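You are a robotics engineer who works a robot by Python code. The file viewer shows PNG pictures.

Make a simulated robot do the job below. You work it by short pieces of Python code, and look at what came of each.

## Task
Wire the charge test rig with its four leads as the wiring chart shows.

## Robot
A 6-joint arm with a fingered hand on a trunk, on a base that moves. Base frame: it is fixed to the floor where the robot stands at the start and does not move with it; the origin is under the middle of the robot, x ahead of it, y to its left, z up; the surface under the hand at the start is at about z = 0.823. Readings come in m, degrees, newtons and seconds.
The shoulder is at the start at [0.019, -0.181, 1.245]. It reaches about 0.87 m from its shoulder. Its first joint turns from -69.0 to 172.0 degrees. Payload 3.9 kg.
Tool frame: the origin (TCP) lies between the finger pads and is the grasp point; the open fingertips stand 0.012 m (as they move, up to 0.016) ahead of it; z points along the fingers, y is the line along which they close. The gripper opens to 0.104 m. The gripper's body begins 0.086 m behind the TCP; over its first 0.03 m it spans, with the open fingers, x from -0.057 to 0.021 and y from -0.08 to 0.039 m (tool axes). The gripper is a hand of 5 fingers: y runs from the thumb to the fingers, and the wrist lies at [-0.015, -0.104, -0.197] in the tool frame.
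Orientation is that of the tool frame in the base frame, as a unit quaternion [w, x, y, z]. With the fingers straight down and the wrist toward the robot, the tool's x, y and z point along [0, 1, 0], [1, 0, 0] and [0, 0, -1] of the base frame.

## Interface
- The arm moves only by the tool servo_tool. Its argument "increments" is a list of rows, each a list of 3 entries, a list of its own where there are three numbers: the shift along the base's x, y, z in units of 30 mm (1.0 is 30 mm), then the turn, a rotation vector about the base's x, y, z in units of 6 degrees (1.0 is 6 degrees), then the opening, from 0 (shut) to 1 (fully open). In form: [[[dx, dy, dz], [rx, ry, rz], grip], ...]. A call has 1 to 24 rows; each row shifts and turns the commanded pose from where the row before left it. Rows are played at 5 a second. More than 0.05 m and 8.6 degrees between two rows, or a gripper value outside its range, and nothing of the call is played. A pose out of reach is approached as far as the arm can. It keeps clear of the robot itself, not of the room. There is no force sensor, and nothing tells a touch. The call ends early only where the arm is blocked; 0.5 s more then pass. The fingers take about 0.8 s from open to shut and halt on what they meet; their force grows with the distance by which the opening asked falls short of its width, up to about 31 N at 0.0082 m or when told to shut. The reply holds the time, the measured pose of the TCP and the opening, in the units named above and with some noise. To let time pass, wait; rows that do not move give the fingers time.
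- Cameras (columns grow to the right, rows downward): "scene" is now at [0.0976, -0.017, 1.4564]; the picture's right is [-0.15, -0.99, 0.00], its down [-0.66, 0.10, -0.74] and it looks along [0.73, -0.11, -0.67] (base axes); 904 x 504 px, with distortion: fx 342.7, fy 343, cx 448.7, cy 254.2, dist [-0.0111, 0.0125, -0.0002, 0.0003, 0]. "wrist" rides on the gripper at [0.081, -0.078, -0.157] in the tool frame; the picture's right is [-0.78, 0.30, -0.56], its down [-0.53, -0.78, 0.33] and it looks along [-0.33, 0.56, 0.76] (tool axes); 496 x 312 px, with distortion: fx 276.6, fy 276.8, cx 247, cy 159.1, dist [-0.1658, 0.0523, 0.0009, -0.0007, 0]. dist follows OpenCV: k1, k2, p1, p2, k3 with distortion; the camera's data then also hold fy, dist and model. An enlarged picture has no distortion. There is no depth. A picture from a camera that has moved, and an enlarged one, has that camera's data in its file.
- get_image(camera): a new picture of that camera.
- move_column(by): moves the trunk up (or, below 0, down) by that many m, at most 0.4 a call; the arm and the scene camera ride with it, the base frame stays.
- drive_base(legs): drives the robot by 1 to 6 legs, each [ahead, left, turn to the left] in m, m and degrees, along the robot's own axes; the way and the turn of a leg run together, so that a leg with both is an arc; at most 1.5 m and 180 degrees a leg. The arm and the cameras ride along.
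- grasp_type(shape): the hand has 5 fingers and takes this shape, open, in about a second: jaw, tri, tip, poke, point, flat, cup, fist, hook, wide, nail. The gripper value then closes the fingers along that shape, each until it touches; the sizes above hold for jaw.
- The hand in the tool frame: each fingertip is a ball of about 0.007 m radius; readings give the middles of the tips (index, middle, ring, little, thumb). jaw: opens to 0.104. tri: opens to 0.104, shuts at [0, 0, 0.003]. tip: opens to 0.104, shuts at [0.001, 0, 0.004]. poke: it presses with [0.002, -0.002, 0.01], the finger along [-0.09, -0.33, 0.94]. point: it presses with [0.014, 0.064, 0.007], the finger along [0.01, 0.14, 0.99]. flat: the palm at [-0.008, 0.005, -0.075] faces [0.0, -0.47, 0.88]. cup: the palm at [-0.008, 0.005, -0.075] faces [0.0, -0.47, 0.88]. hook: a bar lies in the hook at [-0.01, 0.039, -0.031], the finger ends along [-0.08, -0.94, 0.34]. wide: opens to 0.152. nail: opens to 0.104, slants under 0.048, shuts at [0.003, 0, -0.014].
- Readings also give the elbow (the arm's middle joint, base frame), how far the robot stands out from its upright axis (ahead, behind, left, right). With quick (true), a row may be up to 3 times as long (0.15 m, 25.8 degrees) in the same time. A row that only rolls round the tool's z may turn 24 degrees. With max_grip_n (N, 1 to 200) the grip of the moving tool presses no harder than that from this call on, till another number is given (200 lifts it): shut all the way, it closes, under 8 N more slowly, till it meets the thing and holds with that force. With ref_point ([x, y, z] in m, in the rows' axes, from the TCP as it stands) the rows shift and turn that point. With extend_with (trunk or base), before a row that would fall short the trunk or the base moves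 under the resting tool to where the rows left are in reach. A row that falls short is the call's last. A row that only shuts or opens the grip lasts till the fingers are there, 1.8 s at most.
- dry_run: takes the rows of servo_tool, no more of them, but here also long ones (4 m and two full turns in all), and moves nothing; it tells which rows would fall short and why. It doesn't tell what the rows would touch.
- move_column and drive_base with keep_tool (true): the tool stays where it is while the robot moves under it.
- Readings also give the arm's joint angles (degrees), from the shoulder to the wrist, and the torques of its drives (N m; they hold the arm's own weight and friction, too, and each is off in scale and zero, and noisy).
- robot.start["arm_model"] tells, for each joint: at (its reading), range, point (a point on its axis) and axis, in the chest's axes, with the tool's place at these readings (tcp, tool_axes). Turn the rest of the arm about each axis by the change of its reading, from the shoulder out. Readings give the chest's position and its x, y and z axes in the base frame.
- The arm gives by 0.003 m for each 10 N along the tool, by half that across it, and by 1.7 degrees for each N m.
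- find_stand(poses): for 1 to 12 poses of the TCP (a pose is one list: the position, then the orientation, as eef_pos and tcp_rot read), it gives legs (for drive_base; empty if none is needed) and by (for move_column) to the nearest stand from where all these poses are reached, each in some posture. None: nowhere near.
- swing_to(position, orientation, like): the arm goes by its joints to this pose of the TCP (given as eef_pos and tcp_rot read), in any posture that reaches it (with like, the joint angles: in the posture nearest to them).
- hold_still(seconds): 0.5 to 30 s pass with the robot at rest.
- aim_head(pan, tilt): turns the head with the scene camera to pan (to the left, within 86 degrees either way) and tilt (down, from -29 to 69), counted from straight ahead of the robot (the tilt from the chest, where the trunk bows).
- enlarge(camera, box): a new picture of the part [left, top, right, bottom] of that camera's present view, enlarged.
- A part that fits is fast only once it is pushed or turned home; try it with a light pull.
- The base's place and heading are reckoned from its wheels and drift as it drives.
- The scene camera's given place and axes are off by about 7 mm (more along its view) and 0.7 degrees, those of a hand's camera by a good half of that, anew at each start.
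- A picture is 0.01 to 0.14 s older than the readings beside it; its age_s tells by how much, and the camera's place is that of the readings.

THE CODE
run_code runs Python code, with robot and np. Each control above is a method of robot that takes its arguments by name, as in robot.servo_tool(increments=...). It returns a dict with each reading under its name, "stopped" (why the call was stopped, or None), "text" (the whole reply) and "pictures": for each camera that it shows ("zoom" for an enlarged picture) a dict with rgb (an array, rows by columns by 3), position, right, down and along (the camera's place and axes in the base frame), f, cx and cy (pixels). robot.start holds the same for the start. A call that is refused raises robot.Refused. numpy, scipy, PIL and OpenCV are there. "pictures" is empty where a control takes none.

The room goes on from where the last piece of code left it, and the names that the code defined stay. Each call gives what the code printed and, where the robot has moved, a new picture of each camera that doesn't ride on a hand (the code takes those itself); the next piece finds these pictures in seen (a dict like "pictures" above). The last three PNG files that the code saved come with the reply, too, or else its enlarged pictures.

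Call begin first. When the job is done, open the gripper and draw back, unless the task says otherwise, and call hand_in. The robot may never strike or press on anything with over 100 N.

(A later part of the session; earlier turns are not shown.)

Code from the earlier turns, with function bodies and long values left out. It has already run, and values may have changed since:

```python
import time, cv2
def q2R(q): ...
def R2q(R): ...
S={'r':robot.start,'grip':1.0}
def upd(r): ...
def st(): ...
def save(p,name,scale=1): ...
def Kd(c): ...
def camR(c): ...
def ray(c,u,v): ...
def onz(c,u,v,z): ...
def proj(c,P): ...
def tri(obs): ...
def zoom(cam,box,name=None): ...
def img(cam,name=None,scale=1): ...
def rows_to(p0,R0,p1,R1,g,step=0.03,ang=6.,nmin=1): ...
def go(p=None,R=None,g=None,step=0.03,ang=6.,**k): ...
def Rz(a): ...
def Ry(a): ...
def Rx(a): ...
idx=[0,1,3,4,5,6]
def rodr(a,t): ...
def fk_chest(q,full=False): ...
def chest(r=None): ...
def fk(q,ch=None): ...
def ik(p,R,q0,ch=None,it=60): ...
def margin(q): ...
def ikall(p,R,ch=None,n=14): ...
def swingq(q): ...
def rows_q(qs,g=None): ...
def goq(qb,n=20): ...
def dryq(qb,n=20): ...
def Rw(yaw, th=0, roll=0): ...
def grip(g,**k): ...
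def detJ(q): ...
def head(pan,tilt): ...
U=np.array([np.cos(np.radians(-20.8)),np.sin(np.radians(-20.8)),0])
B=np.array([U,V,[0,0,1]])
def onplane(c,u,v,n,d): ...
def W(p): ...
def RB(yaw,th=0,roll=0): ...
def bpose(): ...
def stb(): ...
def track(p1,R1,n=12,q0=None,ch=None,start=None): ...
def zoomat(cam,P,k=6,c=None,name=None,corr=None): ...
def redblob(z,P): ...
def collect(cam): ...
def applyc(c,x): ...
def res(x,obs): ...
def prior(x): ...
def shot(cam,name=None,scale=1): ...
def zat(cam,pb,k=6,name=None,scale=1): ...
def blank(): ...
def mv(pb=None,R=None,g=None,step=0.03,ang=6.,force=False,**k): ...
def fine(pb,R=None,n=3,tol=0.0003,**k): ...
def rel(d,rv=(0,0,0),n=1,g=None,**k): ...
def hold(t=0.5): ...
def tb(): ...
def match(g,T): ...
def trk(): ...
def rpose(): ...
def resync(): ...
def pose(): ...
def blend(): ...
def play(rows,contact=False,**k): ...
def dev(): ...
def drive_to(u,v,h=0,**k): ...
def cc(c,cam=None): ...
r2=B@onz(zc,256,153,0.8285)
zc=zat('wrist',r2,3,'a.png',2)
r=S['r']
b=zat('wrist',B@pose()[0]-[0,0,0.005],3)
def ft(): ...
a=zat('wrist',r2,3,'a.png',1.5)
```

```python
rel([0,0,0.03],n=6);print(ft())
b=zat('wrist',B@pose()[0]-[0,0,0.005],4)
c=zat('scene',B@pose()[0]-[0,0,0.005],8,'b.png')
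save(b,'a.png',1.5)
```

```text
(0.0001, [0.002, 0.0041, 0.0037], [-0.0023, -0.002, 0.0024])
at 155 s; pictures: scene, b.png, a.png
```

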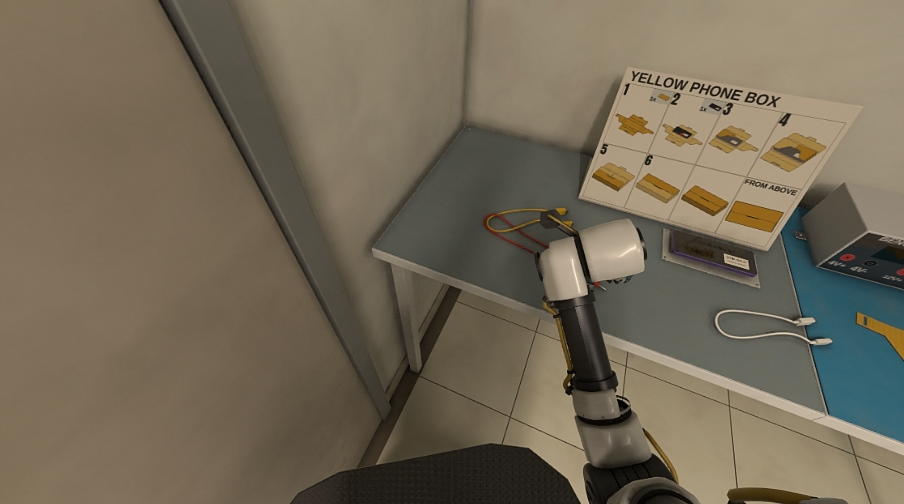

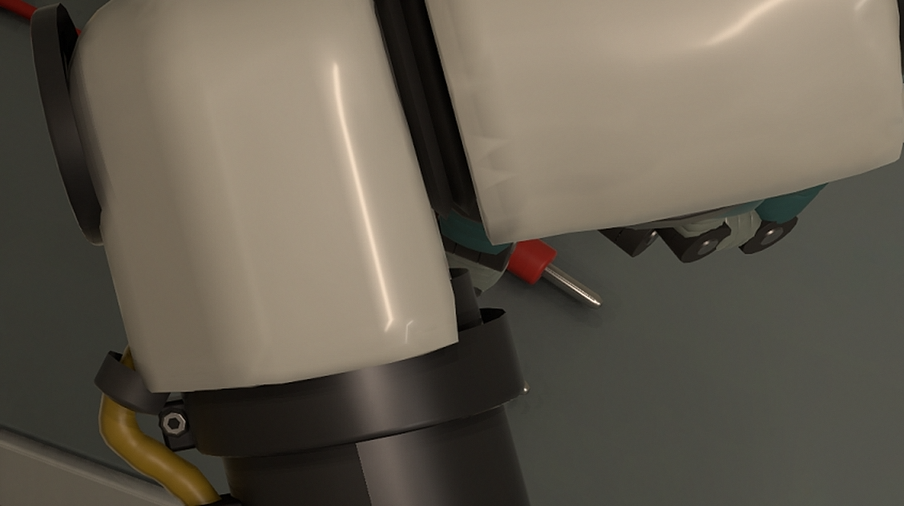

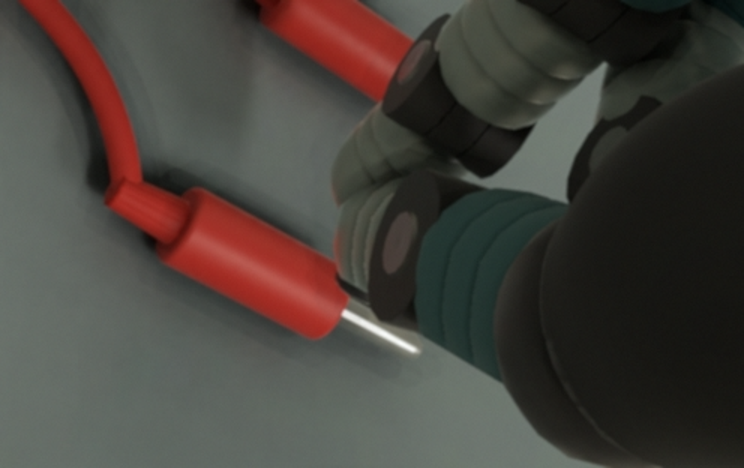

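```python
rel([0,0,0.03],n=2)
for sh in ('tip','nail','tri'):
    upd(robot.grasp_type(shape=sh));print(sh)
    for g in (0.35,0.25,0.21,0.17,0.13,0.09,0.05,0):
        grip(g,max_grip_n=200);hold();r=S['r'];print('  ',g,r['grip_width'],r['fingertips'][0],r['fingertips'][1],r['fingertips'][4])
```

```text
tip
   0.35 0.0392 [0.0011, 0.0266, 0.0038] [-0.0088, -0.0037, -0.0467] [-0.0006, -0.0263, 0.0028]
   0.25 0.0279 [0.0005, 0.0201, 0.0047] [-0.0079, -0.0044, -0.0467] [0.0, -0.0211, 0.0033]
   0.21 0.0225 [0.0001, 0.0188, 0.0042] [-0.0079, -0.0044, -0.0467] [0.0004, -0.0186, 0.003]
   0.17 0.0165 [0.0001, 0.0162, 0.0038] [-0.0079, -0.0044, -0.0467] [0.0003, -0.0174, 0.0025]
   0.13 0.012 [-0.0002, 0.0139, 0.0042] [-0.0079, -0.0044, -0.0467] [0.0, -0.0155, 0.0028]
   0.09 0.0075 [0.0002, 0.0112, 0.0038] [-0.0094, -0.0044, -0.0469] [-0.0006, -0.0118, 0.003]
   0.05 0.0038 [0.001, 0.0107, 0.0051] [-0.0087, -0.0039, -0.0473] [0.0001, -0.0093, 0.0035]
   0 0.0002 [0.0014, 0.0022, 0.004] [-0.0098, -0.0043, -0.0539] [-0.0045, -0.0011, 0.0015]
nail
   0.35 0.0367 [0.0023, 0.0259, -0.0132] [-0.0089, -0.004, -0.047] [0.0021, -0.0261, -0.0148]
   0.25 0.0254 [0.0022, 0.0196, -0.0146] [-0.0086, -0.0036, -0.048] [0.003, -0.0204, -0.0149]
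   0.21 0.0224 [0.0017, 0.0178, -0.0142] [-0.0092, -0.0038, -0.0471] [0.0031, -0.0189, -0.0156]
   0.17 0.0178 [0.0032, 0.0158, -0.0138] [-0.008, -0.0038, -0.0472] [0.0039, -0.0169, -0.0149]
   0.13 0.014 [0.0022, 0.0143, -0.0136] [-0.009, -0.0038, -0.0463] [0.002, -0.0147, -0.0152]
   0.09 0.009 [0.0034, 0.0117, -0.0139] [-0.0086, -0.0042, -0.0473] [0.0017, -0.0122, -0.0156]
   0.05 0.0059 [0.0027, 0.0096, -0.014] [-0.0086, -0.0041, -0.0479] [0.0017, -0.0113, -0.0147]
   0 0.0002 [0.0042, 0.004, -0.0134] [-0.0079, -0.0042, -0.0546] [0.0017, -0.0051, -0.0164]
tri
   0.35 0.0371 [0.0075, 0.0253, 0.004] [-0.0087, 0.0253, 0.0031] [-0.0001, -0.0262, 0.0039]
   0.25 0.0247 [0.0091, 0.0198, 0.0041] [-0.0088, 0.0202, 0.0043] [-0.0005, -0.0212, 0.0024]
   0.21 0.0231 [0.0088, 0.0176, 0.0042] [-0.0089, 0.0186, 0.0038] [0.0014, -0.0196, 0.0028]
   0.17 0.0174 [0.0087, 0.0157, 0.0036] [-0.0088, 0.0157, 0.0039] [-0.0005, -0.0178, 0.0037]
   0.13 0.0128 [0.0085, 0.0136, 0.0038] [-0.0093, 0.014, 0.0043] [-0.0002, -0.0143, 0.0023]
   0.09 0.0072 [0.0082, 0.0122, 0.0042] [-0.009, 0.0123, 0.0035] [-0.0008, -0.0112, 0.0023]
   0.05 0.0047 [0.0077, 0.01, 0.0036] [-0.0094, 0.0095, 0.0041] [-0.0004, -0.0111, 0.0029]
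   0 0.0 [0.0066, -0.0011, 0.0028] [-0.0095, -0.0057, -0.0023] [-0.0015, 0.0084, -0.0024]
at 199 s; pictures: scene
```

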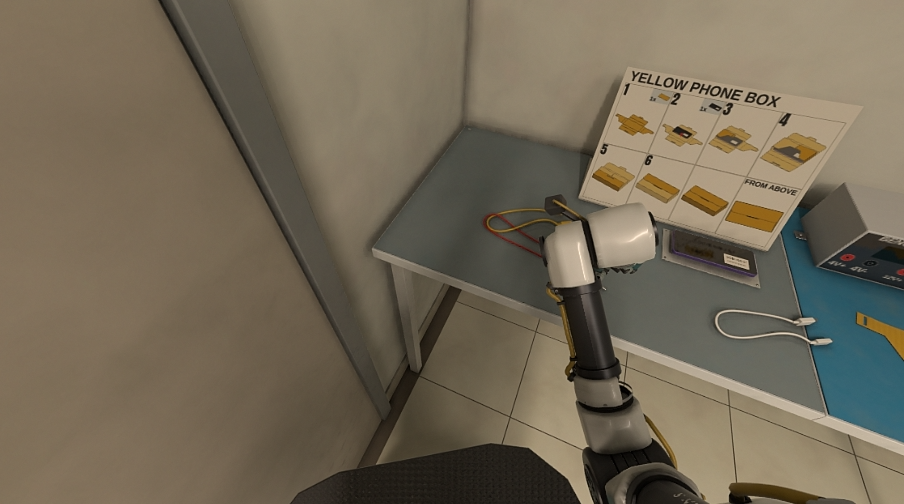

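```python
upd(robot.grasp_type(shape='nail'));grip(0.225)
NP=np.array([0.0025,-0.0003,-0.0145])
R=RB(70,0,0)
def tcp_for(pb,R,off): return np.array(pb)-B@R@off
mv(tcp_for([r2[0],r2[1],0.875],R,NP),R)
zc=zat('wrist',r2,3,'a.png',1.5)
def redbody(z,pb,zz):
    a=z['rgb'].astype(float);m=((a[...,0]-a[...,1])/(a.sum(2)+30)>0.2).astype(np.uint8)
    k=int(0.008*z['f']/np.linalg.norm(W(pb)-z['position']))|1
    m2=cv2.morphologyEx(m,cv2.MORPH_OPEN,cv2.getStructuringElement(cv2.MORPH_ELLIPSE,(k,k)))
    n,l,stt,cen=cv2.connectedComponentsWithStats(m2);g=proj(z,W(pb))[0]
    i=1+np.argmin(np.linalg.norm(cen[1:]-g,axis=1));ys,xs=np.nonzero(l==i);X=np.c_[xs,ys]-cen[i];w,v=np.linalg.eigh(X.T@X)
    P=B@onz(z,*cen[i],zz);Q=B@onz(z,*(cen[i]+20*v[:,1]),zz)
    return P,np.degrees(np.arctan2(*(Q-P)[[1,0]]))
print(redbody(zc,r2,0.829))
```

```text
(array([0.5323, 0.5755, 0.829 ]), np.float64(71.38737675450086))
at 204 s; pictures: scene, a.png
```

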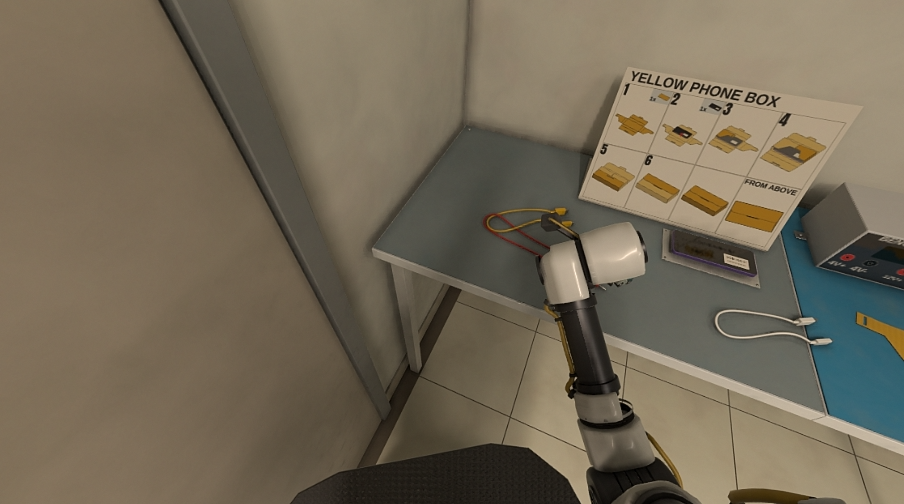

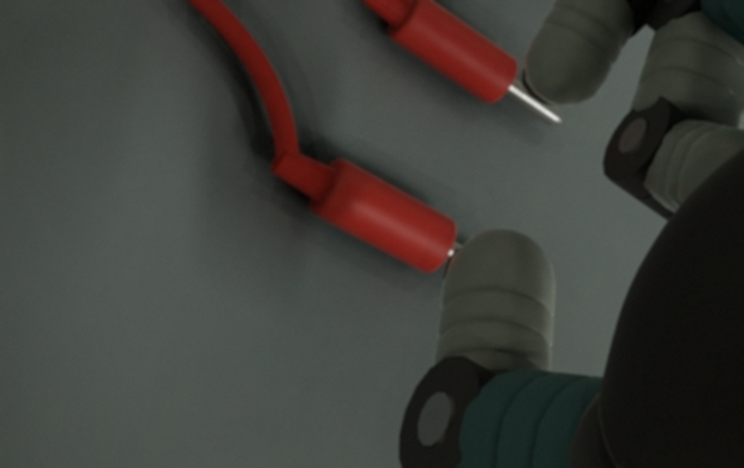

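```python
r2=np.array([0.532,0.5752,0.829]);R=RB(71,0,0)
yb=B@R[:,1]
mv(tcp_for(r2-0.002*yb+[0,0,0.011],R,NP),R,step=0.015)
def tipz(): p,R=pose();return B@(p+R@NP)
for dz in (-0.002,-0.002,-0.002,-0.001,-0.001,-0.001,-0.001):
    r=rel([0,0,dz],contact=True);print(tipz(),dev(),r['joint torques'],r['fingertips'][0],r['fingertips'][4])
zc=zat('wrist',r2,3,'a.png',1.5)
```

```text
[0.5301 0.5759 0.838 ] [-0.4  0.3  0. ] [7.71, 4.13, -0.24, 6.15, -1.31, 0.74, 0.08] [0.0027, 0.0189, -0.0138] [0.0019, -0.0201, -0.0149]
[0.5301 0.5759 0.836 ] [-0.4  0.6  1.8] [6.86, 3.5, -0.57, 5.83, -0.94, 0.58, 0.0] [0.0022, 0.0184, -0.0137] [0.0019, -0.0201, -0.0149]
[0.5301 0.5759 0.834 ] [0.  0.5 3.6] [6.18, 2.88, -0.48, 4.46, -0.58, 0.45, 0.11] [0.0022, 0.0184, -0.0137] [0.0019, -0.0201, -0.0149]
[0.5301 0.5759 0.833 ] [-0.4  0.6  4.3] [5.31, 2.77, -0.51, 3.62, -0.39, 0.12, 0.13] [0.0018, 0.0176, -0.0138] [0.0038, -0.0201, -0.0147]
[0.5301 0.5759 0.832 ] [-0.8 -0.6  4.2] [5.11, 2.68, -0.29, 3.02, -0.21, 0.04, 0.07] [0.0018, 0.0194, -0.0139] [0.0038, -0.0201, -0.0147]
[0.5301 0.5759 0.831 ] [-0.5 -0.6  5.4] [5.14, 2.0, 0.14, 2.09, 0.17, -0.05, 0.06] [0.0027, 0.018, -0.0126] [0.0038, -0.0201, -0.0147]
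[0.5301 0.5759 0.83  ] [-0.9 -0.6  6.2] [3.6, 2.8, -0.5, 2.45, 0.13, -0.23, 0.02] [0.0025, 0.0188, -0.013] [0.0038, -0.0201, -0.0147]
at 209 s; pictures: scene, a.png
```

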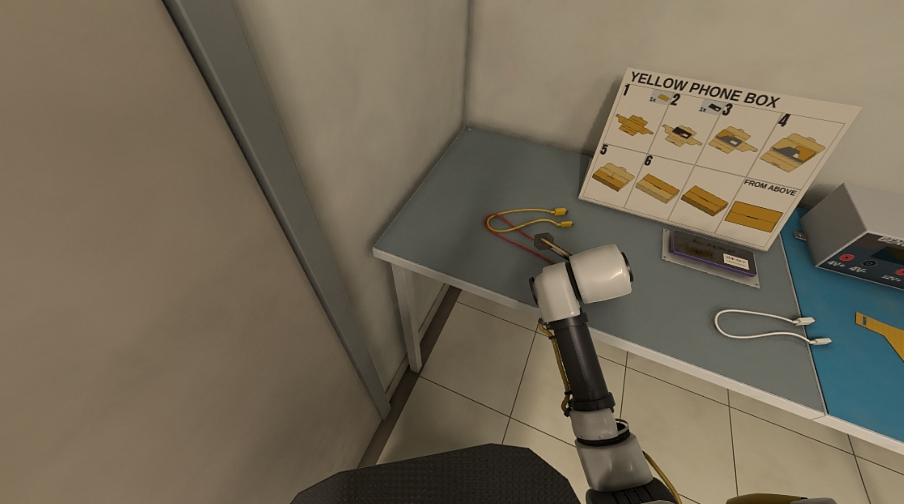

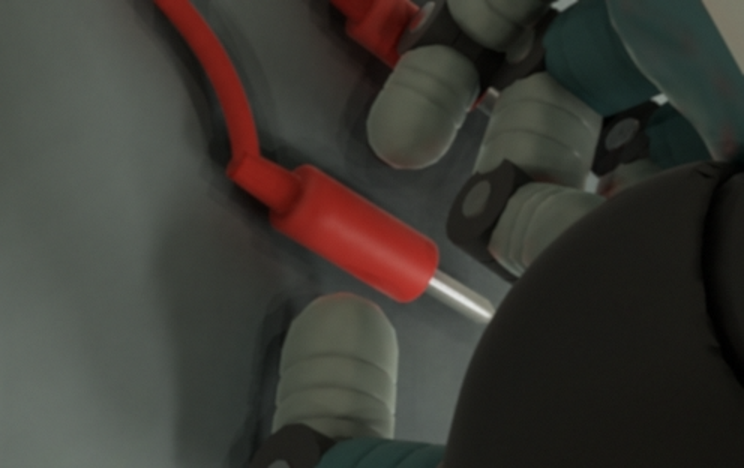

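```python
rel([0,0,0.035],n=3)
def probe(z0,z1,dz=0.001,thr=0.28):
    out=[];p=tipz();rel([0,0,z0-p[2]],n=max(1,int(abs(z0-p[2])/0.01)));t0=np.array(S['r']['joint torques'])
    while tipz()[2]>z1:
        r=rel([0,0,-dz],contact=True);t=np.array(r['joint torques'])-t0;out.append((round(tipz()[2],4),dev()[2],round(t[3],1),round(t[4],2),round(t[5],2)))
        if np.hypot(t[4],t[5])>thr*2: break
    for o in out: print('  ',[float(x) for x in o])
mv(tcp_for([0.55,0.48,0.86],R,NP),R)
probe(0.841,0.826)
zat('wrist',tipz(),3,'a.png',1.5);zat('scene',tipz(),8,'b.png')
rel([0,0,0.03],n=3);
```

```text
[0.84, -0.3, 0.3, 0.01, 0.01]
   [0.839, 0.2, 0.5, 0.02, -0.06]
   [0.838, -1.4, 0.4, 0.04, -0.12]
   [0.837, -0.6, 0.3, 0.01, -0.1]
   [0.836, 0.8, 0.5, 0.14, -0.07]
   [0.835, 0.2, 0.7, 0.04, -0.16]
   [0.834, -0.1, 0.5, -0.01, -0.25]
   [0.833, -1.0, 0.2, 0.19, -0.05]
   [0.832, -0.9, 0.7, 0.04, -0.01]
   [0.831, 0.1, 0.7, 0.12, -0.13]
   [0.83, 0.6, -0.2, 0.47, -0.02]
   [0.829, 1.1, -0.4, 0.67, -0.14]
at 220 s; pictures: scene, a.png, b.png
```

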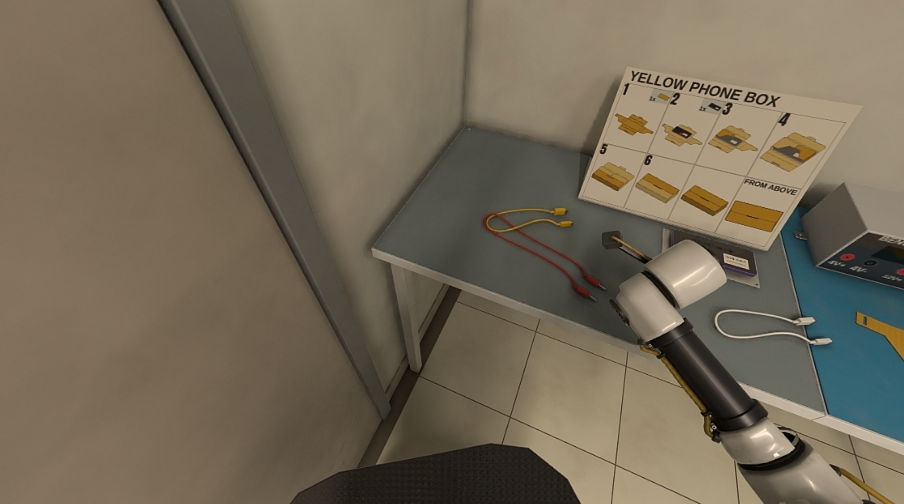

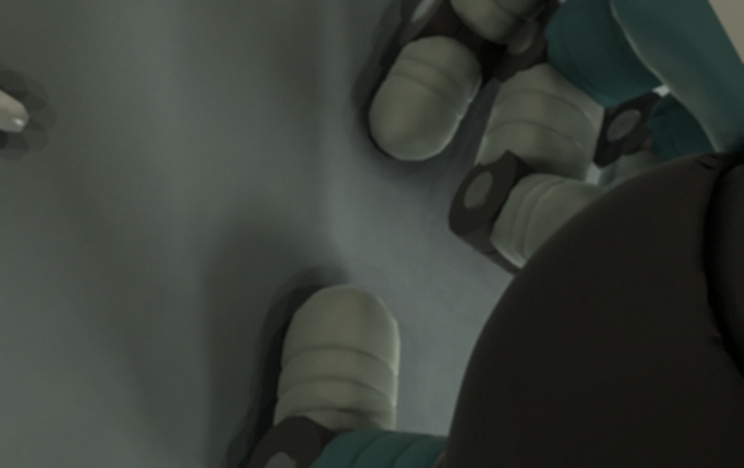

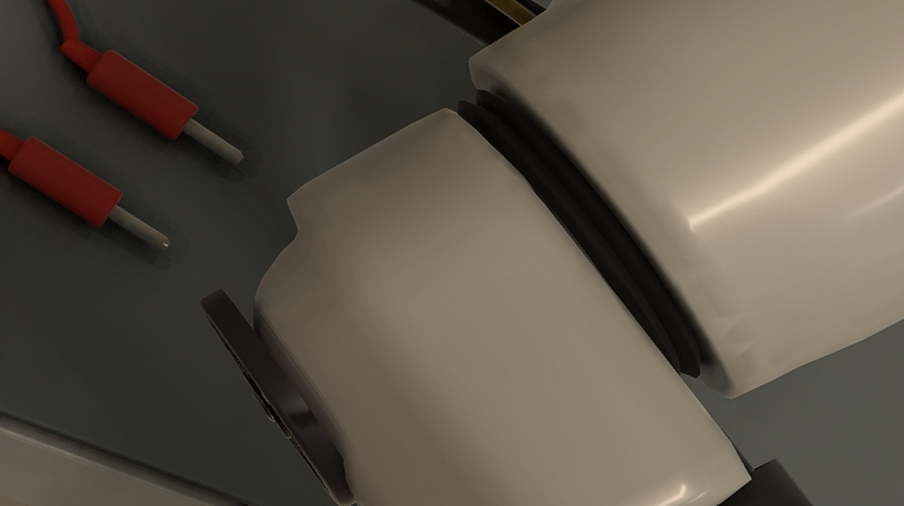

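```python
rel([0,0,0.02],n=1)
upd(robot.grasp_type(shape='tip'));grip(0.25)
R=RB(71,0,0)
mv([r2[0],r2[1],0.88],R);mv([r2[0],r2[1],0.837],R,step=0.01)
for g in np.linspace(0.25,0.58,7)[1:]:
    rel(yb*0.0029,g=float(g))
hold();print(ft())
rel([0,0,0.05],n=3)
upd(robot.grasp_type(shape='nail'));grip(0.225)
mv(tcp_for([r2[0],r2[1],0.875],R,NP),R)
zc=zat('wrist',r2,2,'a.png',1.5);print(redbody(zc,r2,0.829))
```

```text
(0.0592, [-0.0001, 0.0367, 0.0037], [-0.0013, -0.0375, 0.0033])
(array([0.532 , 0.5753, 0.829 ]), np.float64(70.18343904288025))
at 236 s; pictures: scene, a.png
```

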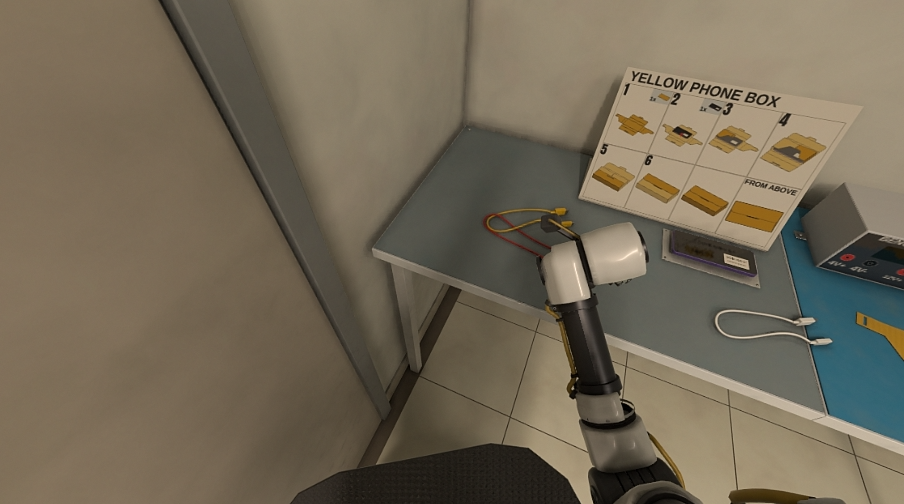

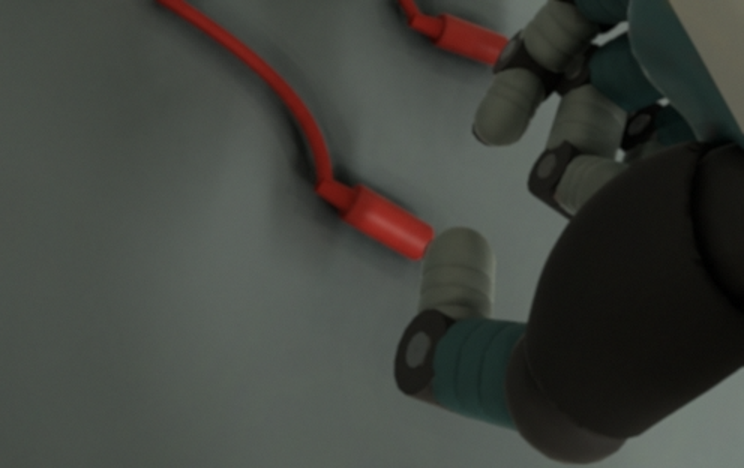

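```python
R=RB(70.5,0,0)
mv(tcp_for([r2[0],r2[1],0.835],R,NP),R,step=0.015)
probe(0.834,0.8304)
grip(0,max_grip_n=5);print(ft());hold();print(ft())
a=zat('wrist',tipz(),4)
rel([0,0,0.032],n=4);print(ft())
b=zat('wrist',tipz(),4)
save(np.hstack([a['rgb'],b['rgb']]),'a.png',1.5)
```

```text
[0.833, 0.5, 0.2, -0.03, 0.01]
   [0.832, 0.2, 0.4, 0.16, -0.17]
   [0.831, -0.6, 0.2, 0.14, -0.25]
   [0.83, 0.2, -0.2, 0.19, -0.32]
(0.0107, [0.0033, 0.008, -0.0135], [0.0023, -0.0167, -0.0152])
(0.0069, [0.0043, 0.0067, -0.0145], [0.0026, -0.0142, -0.0165])
(0.0046, [0.0043, 0.0068, -0.013], [0.0028, -0.0134, -0.015])
at 242 s; pictures: scene, a.png
```

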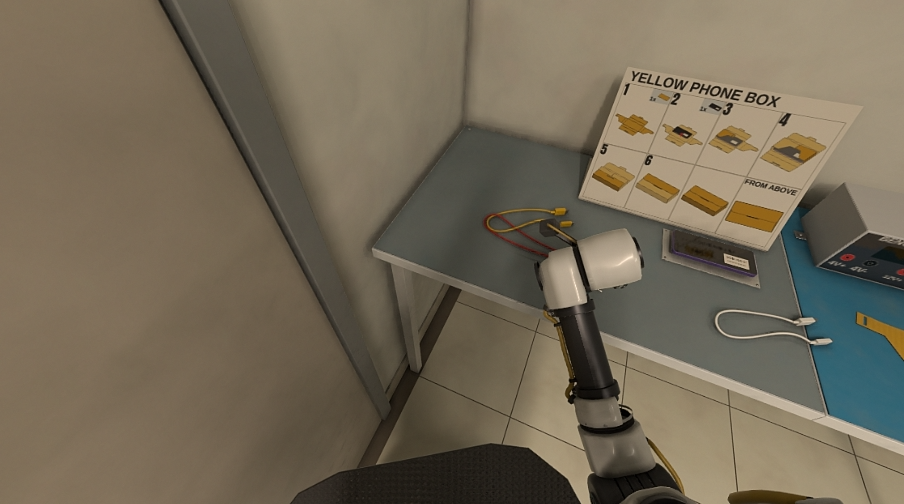

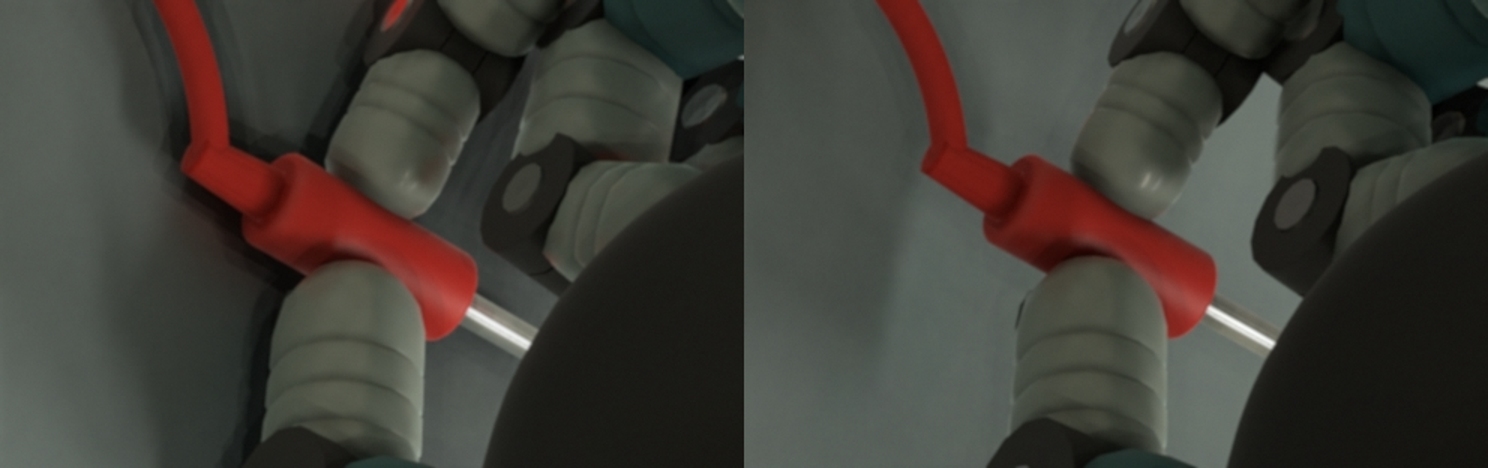

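```python
ims=[]
for F in (10,18,31):
    grip(0,max_grip_n=F);hold(2);print(F,ft());ims.append(zat('wrist',tipz(),4)['rgb'])
hold(5);print(ft());ims.append(zat('wrist',tipz(),4)['rgb'])
save(np.vstack([np.hstack(ims[:2]),np.hstack(ims[2:])]),'a.png')
```

```text
10 (0.0024, [0.0037, 0.0065, -0.0132], [0.0021, -0.0126, -0.0151])
18 (0.0014, [0.0037, 0.0065, -0.0132], [0.0021, -0.0126, -0.0151])
31 (0.0005, [0.0043, 0.0055, -0.0127], [0.0021, -0.0126, -0.0151])
(0.0005, [0.0043, 0.0055, -0.0127], [0.0021, -0.0126, -0.0151])
at 255 s; pictures: scene, a.png
```

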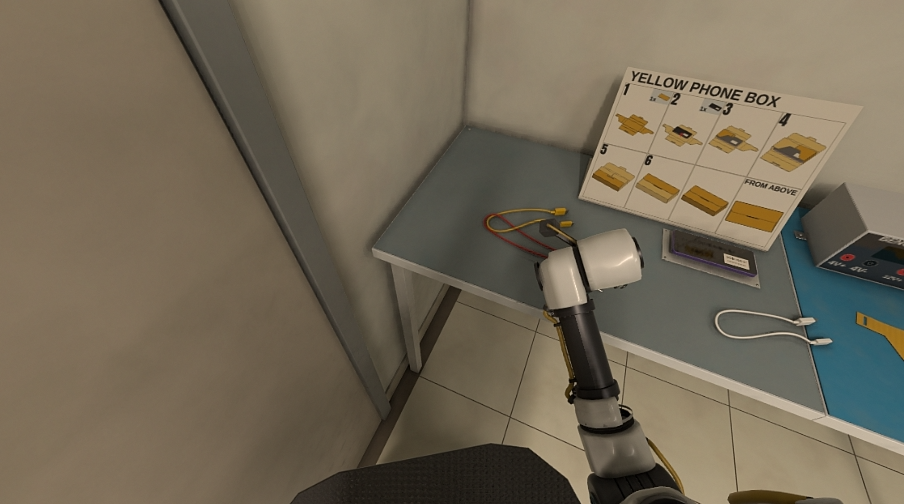

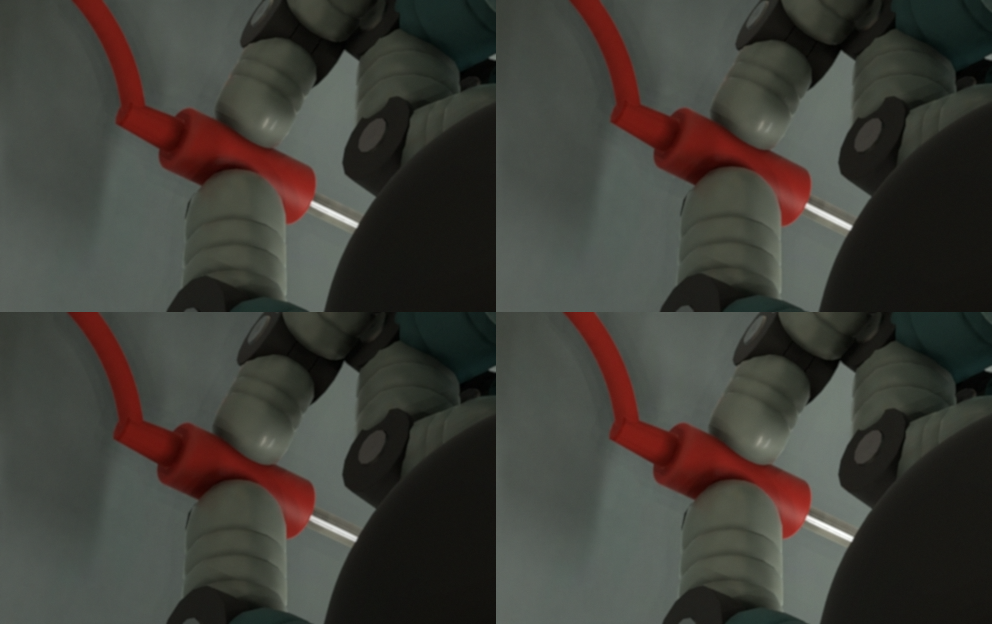

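```python
grip(0,max_grip_n=18)
mv([0.57,0.56,0.95],RB(75,0,-10),step=0.015,ang=3)
def col(by,**k):
    r=upd(robot.move_column(by=float(by),**k));resync();stb();return r
col(0.13)
mv([0.60,0.47,1.13],RB(80,0,-30),step=0.015,ang=3);stb();print(ft())
zat('scene',[0.62,0.68,0.9],2.5,'a.png');
```

```text
t 260.3 tcpB [0.5701 0.5588 1.0777] w 0.0006 J [ 14.1  17.8 118.4 -16.6 -99.1  41.1] baseB [-0.0184  0.646 ] 32.8 chestz 1.3464
Traceback (most recent call last):
  File "code48", line 7, in <module>
    mv([0.60,0.47,1.13],RB(80,0,-30),step=0.015,ang=3);stb();print(ft())
    ~~^^^^^^^^^^^^^^^^^^^^^^^^^^^^^^^^^^^^^^^^^^^^^^^^
  File "code28", line 16, in mv
    if (me>2e-3 or mm<0.5 or ms<0.025): raise RuntimeError(f'path bad q={np.round(q[idx])} margin={mm:.1f} err={me:.4f} sv={ms:.3f}')
                                        ^^^^^^^^^^^^^^^^^^^^^^^^^^^^^^^^^^^^^^^^^^^^^^^^^^^^^^^^^^^^^^^^^^^^^^^^^^^^^^^^^^^^^^^^^^^^^
RuntimeError: path bad q=[-20.  70. 126.  -5. -76.  89.] margin=17.5 err=0.0027 sv=0.000
at 260 s; pictures: scene
```

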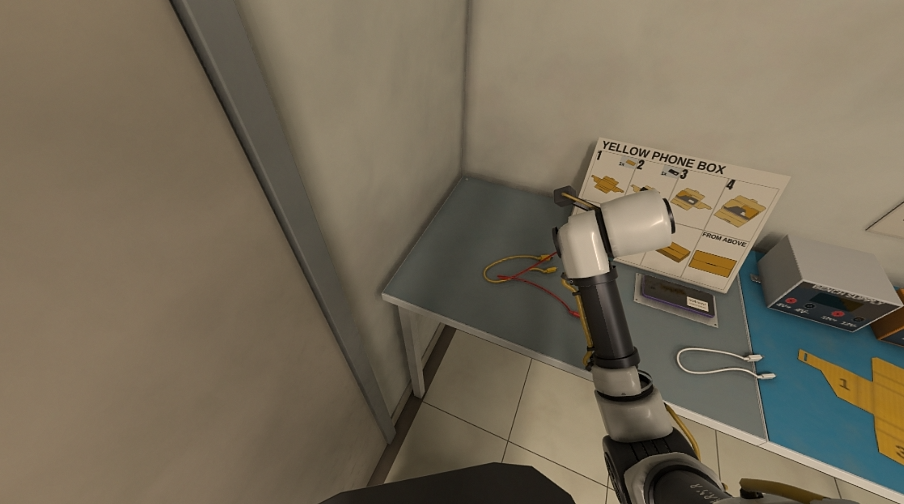

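```python
def selfm(q): return q[1]-(-4-0.28*q[0])
def score(pb,R,n=6):
    q,mm,me,ms=track(W(pb),R,n)
    return (min(mm,selfm(q)*1.5,ms*300) if me<1.5e-3 else -99),q
def best(pb,opts,top=4):
    L=[(score(pb,RB(*o)),o) for o in opts];L.sort(key=lambda x:-x[0][0])
    for (s_,q),o in L[:top]: print(o,round(s_,1),np.round(q[idx]))
    return L[0][1]
o=best([0.62,0.64,1.30],[(y,t,r) for y in (70,90,110,130) for t in (-20,0,20) for r in (-30,-50,-70)])
```

```text
(70, 20, -70) 21.0 [ 17.   7. 114. -59. -41.  54.]
(90, 0, -70) 21.0 [ 17.   8. 116. -52. -41.  42.]
(110, -20, -50) 20.1 [ 29.   5. 122. -28. -68.   5.]
(110, -20, -70) 19.6 [ 16.  10. 117. -49. -39.  36.]
at 260 s; pictures: none, as the robot has not moved
```

```python
mv([0.62,0.66,1.24],RB(90,0,-60),step=0.012,ang=3);stb();print(ft())
head(-5,48)
zat('scene',[0.62,0.72,0.88],3,'a.png');
```

```text
t 264.3 tcpB [0.6192 0.6605 1.2412] w 0.0006 J [ 16.6   0.4 114.8 -49.3 -45.1  35.1] baseB [-0.0184  0.646 ] 32.8 chestz 1.3478
(0.0006, [0.0043, 0.0055, -0.0127], [0.0016, -0.0137, -0.0145])
at 266 s; pictures: scene, a.png
```

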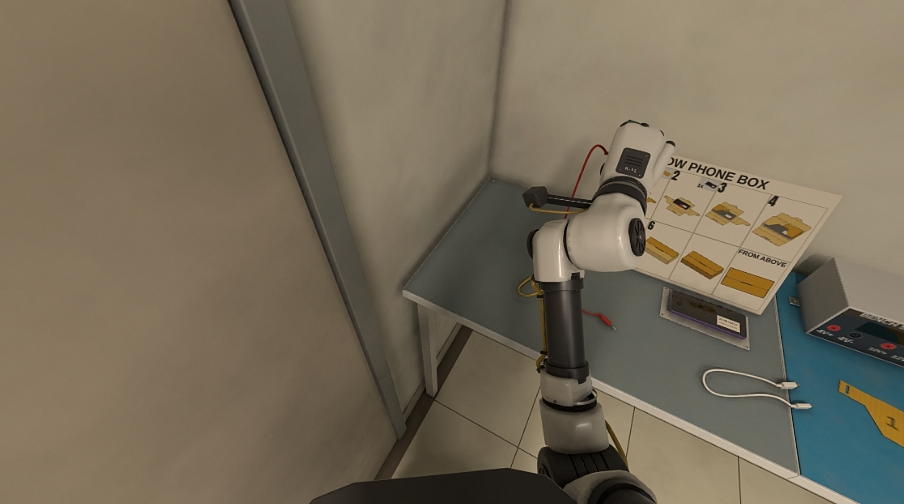

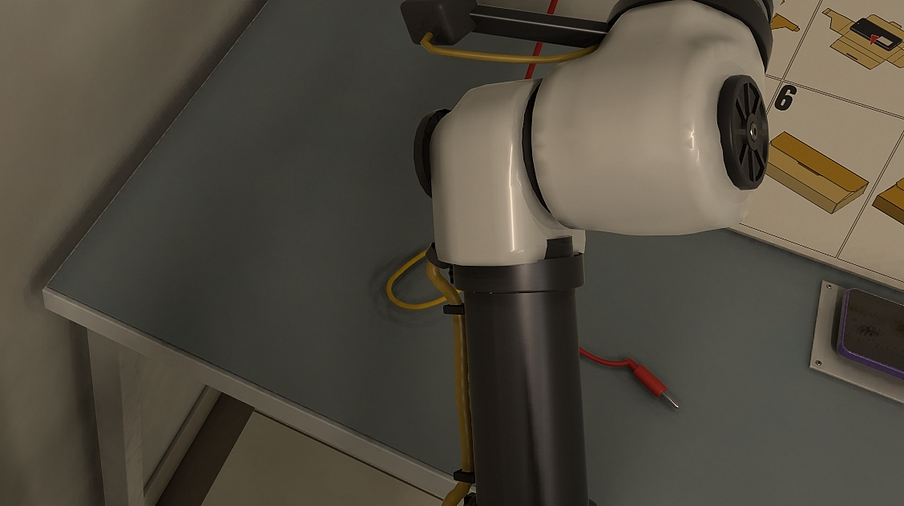

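```python
T=[0.64,0.74,1.42]
o=best(T,[(y,t,r) for y in (90,110,130) for t in (-20,0,20) for r in (-50,-65,-80)])
mv(T,RB(*o),step=0.01,ang=3);hold(1);stb();print(ft())
zat('scene',[0.62,0.72,0.88],3,'a.png');shot('wrist','b.png',1.5);
```

```text
(110, 20, -80) 24.0 [ 33.  18. 114.  13. -29.  13.]
(130, 0, -80) 24.0 [ 33.  20. 115.  17. -30.   9.]
(130, -20, -65) 23.5 [ 43.   3. 115.  -9. -56.  -3.]
(110, 20, -65) 23.4 [ 40.  19. 117.  15. -53.  17.]
t 271.6 tcpB [0.6407 0.7401 1.4199] w 0.0006 J [ 33.7  17.6 115.1  12.4 -30.   12.9] baseB [-0.0184  0.646 ] 32.8 chestz 1.3475
(0.0006, [0.0043, 0.0055, -0.0127], [0.002, -0.0132, -0.0135])
at 272 s; pictures: scene, a.png, b.png
```

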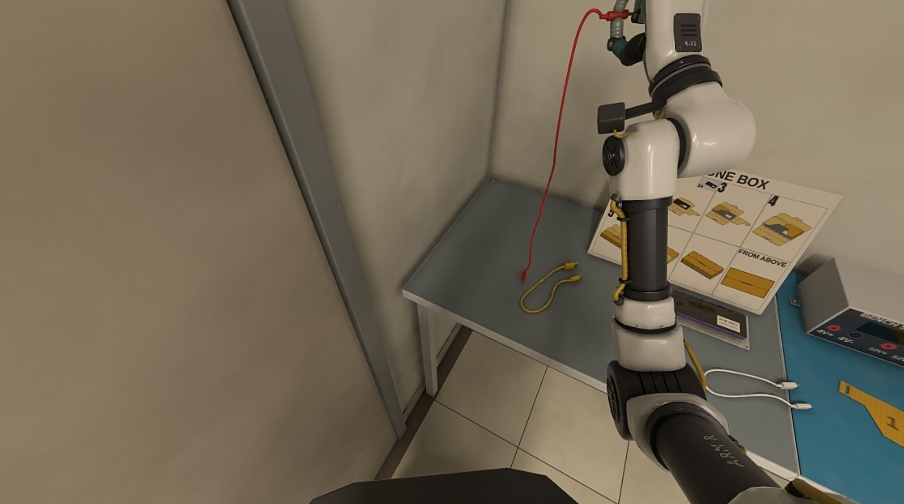

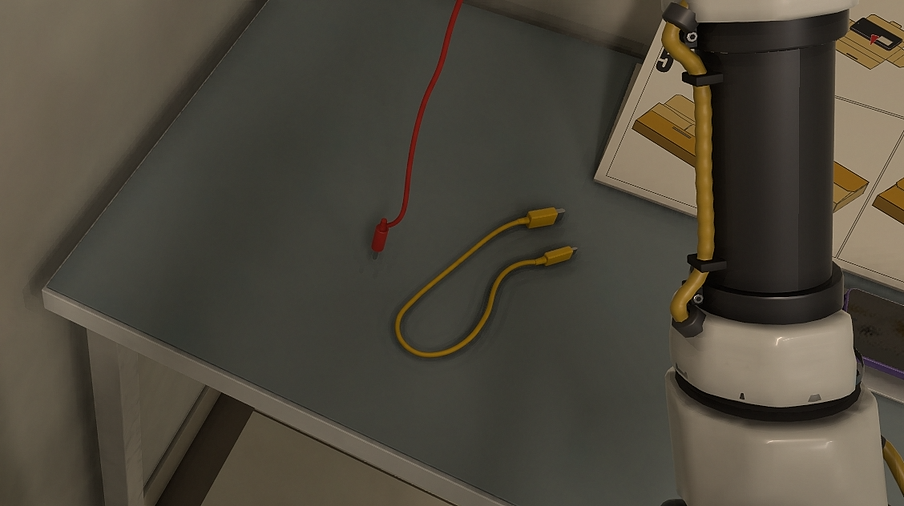

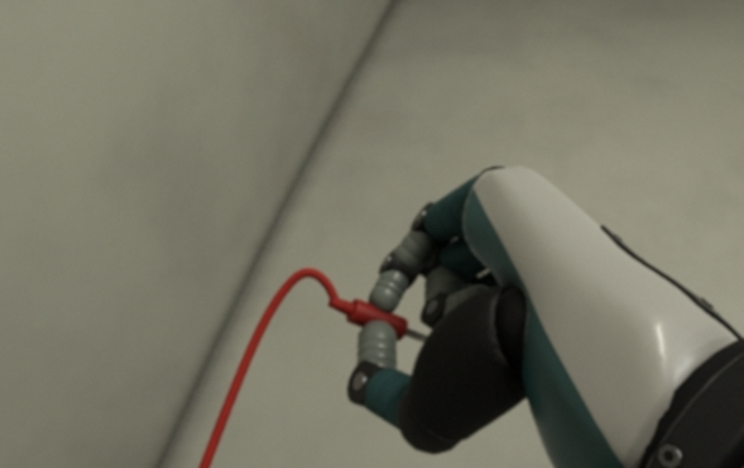

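```python
mv([0.62,0.72,1.46],None,step=0.01)
r=upd(robot.drive_base(legs=[[0,0,-32.8]]));resync();stb()
drive_to(0.04,0.26,0);hold(2);print(ft())
head(-15,45)
```

```text
t 278.3 tcpB [0.5653 0.3735 1.4608] w 0.0002 J [ 36.6  21.8 120.1  12.5 -37.3  17.7] baseB [-0.0204  0.6445] 1.2 chestz 1.3471
t 281.9 tcpB [0.5653 0.3735 1.4608] w 0.0001 J [ 36.6  21.7 120.1  12.5 -37.3  17.7] baseB [0.0344 0.2574] 0.2 chestz 1.3473
(0.0001, [0.0044, 0.0044, -0.0128], [0.003, -0.0137, -0.0137])
at 285 s; pictures: scene
```

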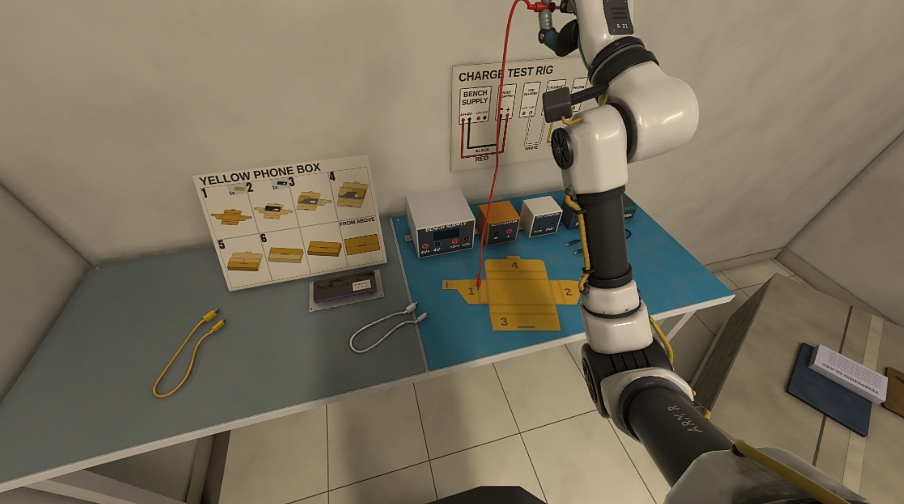

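```python
c=cc(seen['scene'],'scene');print(B@pose()[0])
for z in (0.84,0.86,0.88,0.9): print(B@onz(c,478,292,z))
for u in (0.6,0.62):print(B@onplane(c,510,30,U,u))
for n,(u,v) in dict(supFL=(421,259),c1=(443,288),c3L=(494,331),c3R=(560,331),wC=(425,315)).items(): print(n,B@onz(c,u,v,0.823))
z=zat('scene',[0.62,0.05,0.88],6,'a.png')
for T in ([0.63,0.03,1.40],[0.53,0.0,1.28]):
    best(T,[(y,t,r) for y in (90,110,130) for t in (-20,0,20) for r in (-50,-65,-80)],2)
```

```text
[ 0.6144 -0.0256  1.4598]
[0.6369 0.0058 0.84  ]
[0.6222 0.012  0.86  ]
[0.6075 0.0182 0.88  ]
[0.5927 0.0244 0.9   ]
[0.6    0.0167 1.4368]
[0.62   0.0081 1.4322]
supFL [0.807  0.1251 0.823 ]
c1 [0.6857 0.0885 0.823 ]
c3L [ 0.5249 -0.0003  0.823 ]
c3R [ 0.4852 -0.157   0.823 ]
wC [0.6118 0.1535 0.823 ]
(130, 20, -50) 24.2 [ 58.  35.  88.  95. -74. -16.]
(90, 20, -80) 24.1 [ 30.  19. 119.  33. -29.   2.]
(90, 20, -50) 6.8 [  1.  56. 135.  18. -34.  55.]
(90, -20, -80) 6.6 [  2.   2. 121. -73. -17.  62.]
at 288 s; pictures: a.png
```

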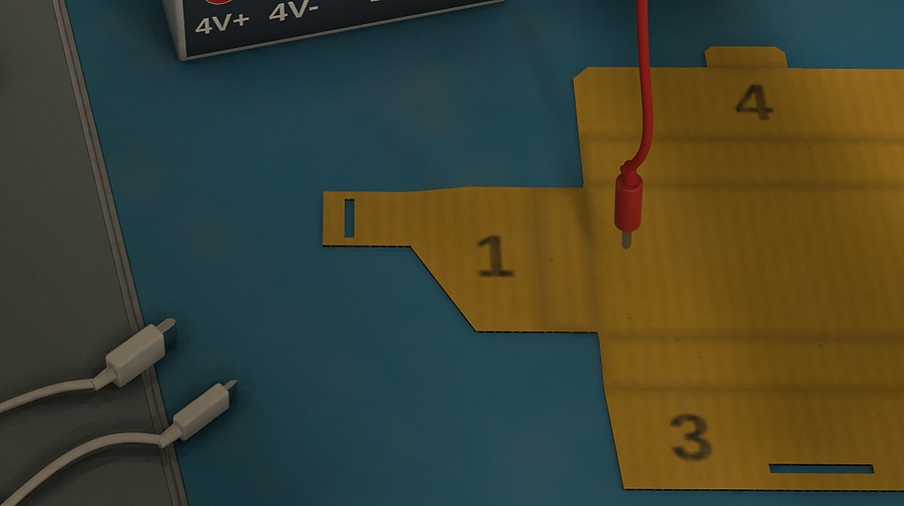

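```python
drive_to(-0.05,0.25,0,keep_tool=True)
R=RB(100,0,-70)
mv([0.625,0.028,1.45],R,step=0.008,ang=2);hold(2)
mv([0.625,0.028,1.405],R,step=0.008)
mv([0.56,0.018,1.355],R,step=0.008)
z=zat('scene',[0.58,0.05,0.85],5,'a.png');stb()
```

```text
t 292.9 tcpB [ 0.6144 -0.0256  1.4598] w 0.0003 J [ 46.6  12.8 102.3  16.9 -30.9   3.7] baseB [-0.0467  0.2522] -0.3 chestz 1.3468
t 302.3 tcpB [0.5594 0.0178 1.3553] w 0.0003 J [ 30.3  11.5 119.4  18.5 -41.6   0.3] baseB [-0.0467  0.2522] -0.3 chestz 1.3471
at 303 s; pictures: scene, a.png
```

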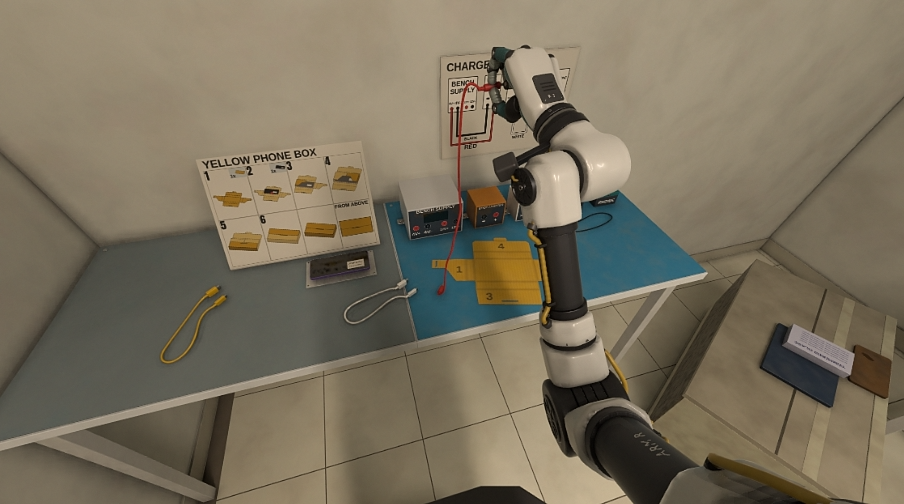

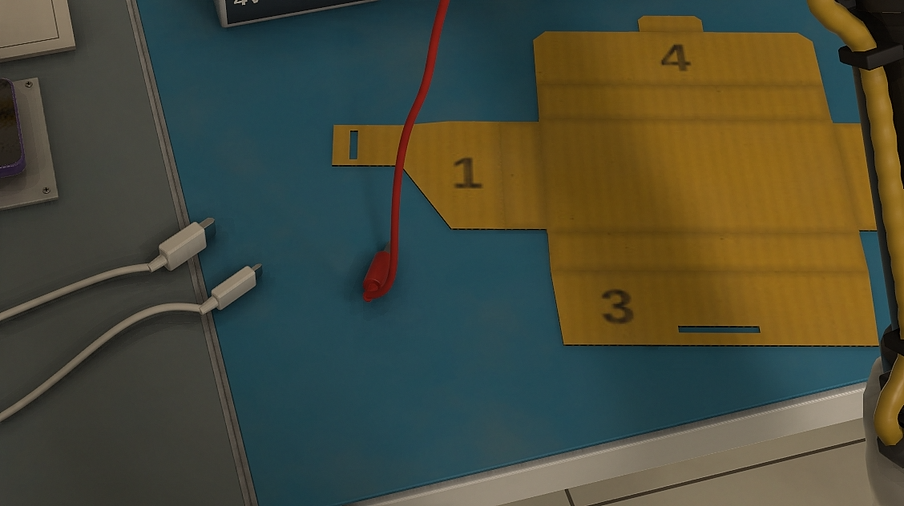

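```python
mv([0.53,0.0,1.325],R,step=0.008)
col(-0.04)
mv([0.515,-0.06,1.25],RB(105,0,-70),step=0.008)
col(-0.04)
z=zat('scene',[0.58,0.0,0.85],5,'a.png');stb()
```

```text
t 307.5 tcpB [ 0.5285 -0.0001  1.285 ] w 0.0003 J [ 21.4  18.3 123.9  18.1 -35.7   6.6] baseB [-0.0467  0.2522] -0.3 chestz 1.3077
t 311.2 tcpB [ 0.5153 -0.0594  1.2096] w 0.0003 J [  9.9  41.6 118.7  23.  -13.6  23.3] baseB [-0.0467  0.2522] -0.3 chestz 1.2678
t 311.2 tcpB [ 0.5153 -0.0594  1.2096] w 0.0003 J [  9.9  41.6 118.7  23.  -13.6  23.3] baseB [-0.0467  0.2522] -0.3 chestz 1.2678
at 311 s; pictures: scene, a.png
```

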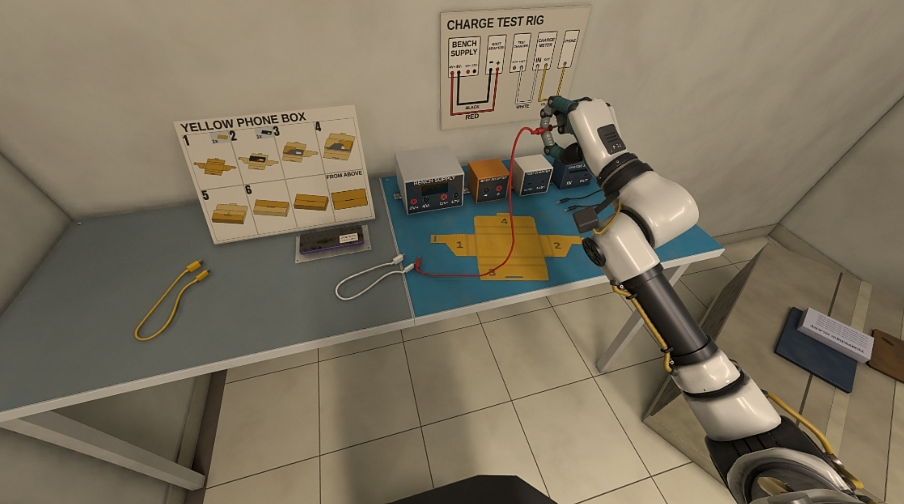

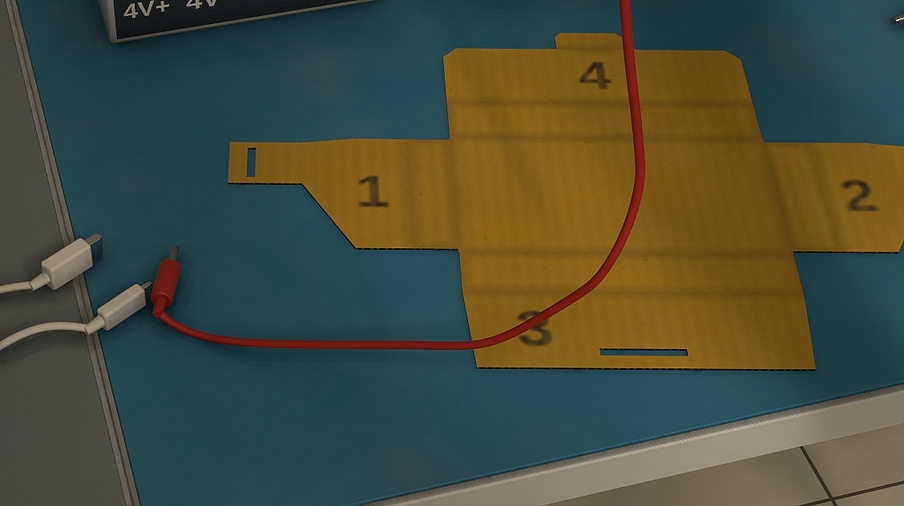

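```python
mv([0.515,-0.06,1.20],RB(110,0,-50),step=0.008,ang=3)
drive_to(-0.05,0.15,0)
col(-0.06)
drive_to(-0.05,0.07,0)
T=[0.53,-0.27,1.02];o=best(T,[(y,t,r) for y in (130,145,160) for t in (-20,0) for r in (0,-15,-30)])
z=zat('scene',[0.58,-0.05,0.85],4,'a.png');stb()
```

```text
t 315.2 tcpB [ 0.5156 -0.0609  1.2001] w 0.0003 J [ 17.7  52.  121.   49.7 -37.4  12. ] baseB [-0.0489  0.1539] 0.0 chestz 1.2684
t 316.6 tcpB [ 0.513  -0.1572  1.1405] w 0.0003 J [ 16.9  56.2 122.9  48.2 -34.4  16.9] baseB [-0.0489  0.154 ] 0.0 chestz 1.2071
t 318.5 tcpB [ 0.513  -0.1572  1.1405] w 0.0003 J [ 17.   56.  122.8  48.3 -34.5  16.7] baseB [-0.0517  0.0648] 0.0 chestz 1.207
(145, 0, -15) 18.2 [ 49.  36.  82.  76. -96. -43.]
(130, 0, -15) 18.2 [ 42.  38.  94.  68. -86. -26.]
(130, -20, -15) 18.2 [ 33.  35. 109.  49. -79. -27.]
(145, -20, -15) 18.0 [ 36.  40. 102.  67. -79. -43.]
t 318.5 tcpB [ 0.5123 -0.2441  1.1396] w 0.0003 J [ 17.   56.  122.8  48.3 -34.5  16.7] baseB [-0.0517  0.0648] 0.0 chestz 1.207
at 319 s; pictures: scene, a.png
```

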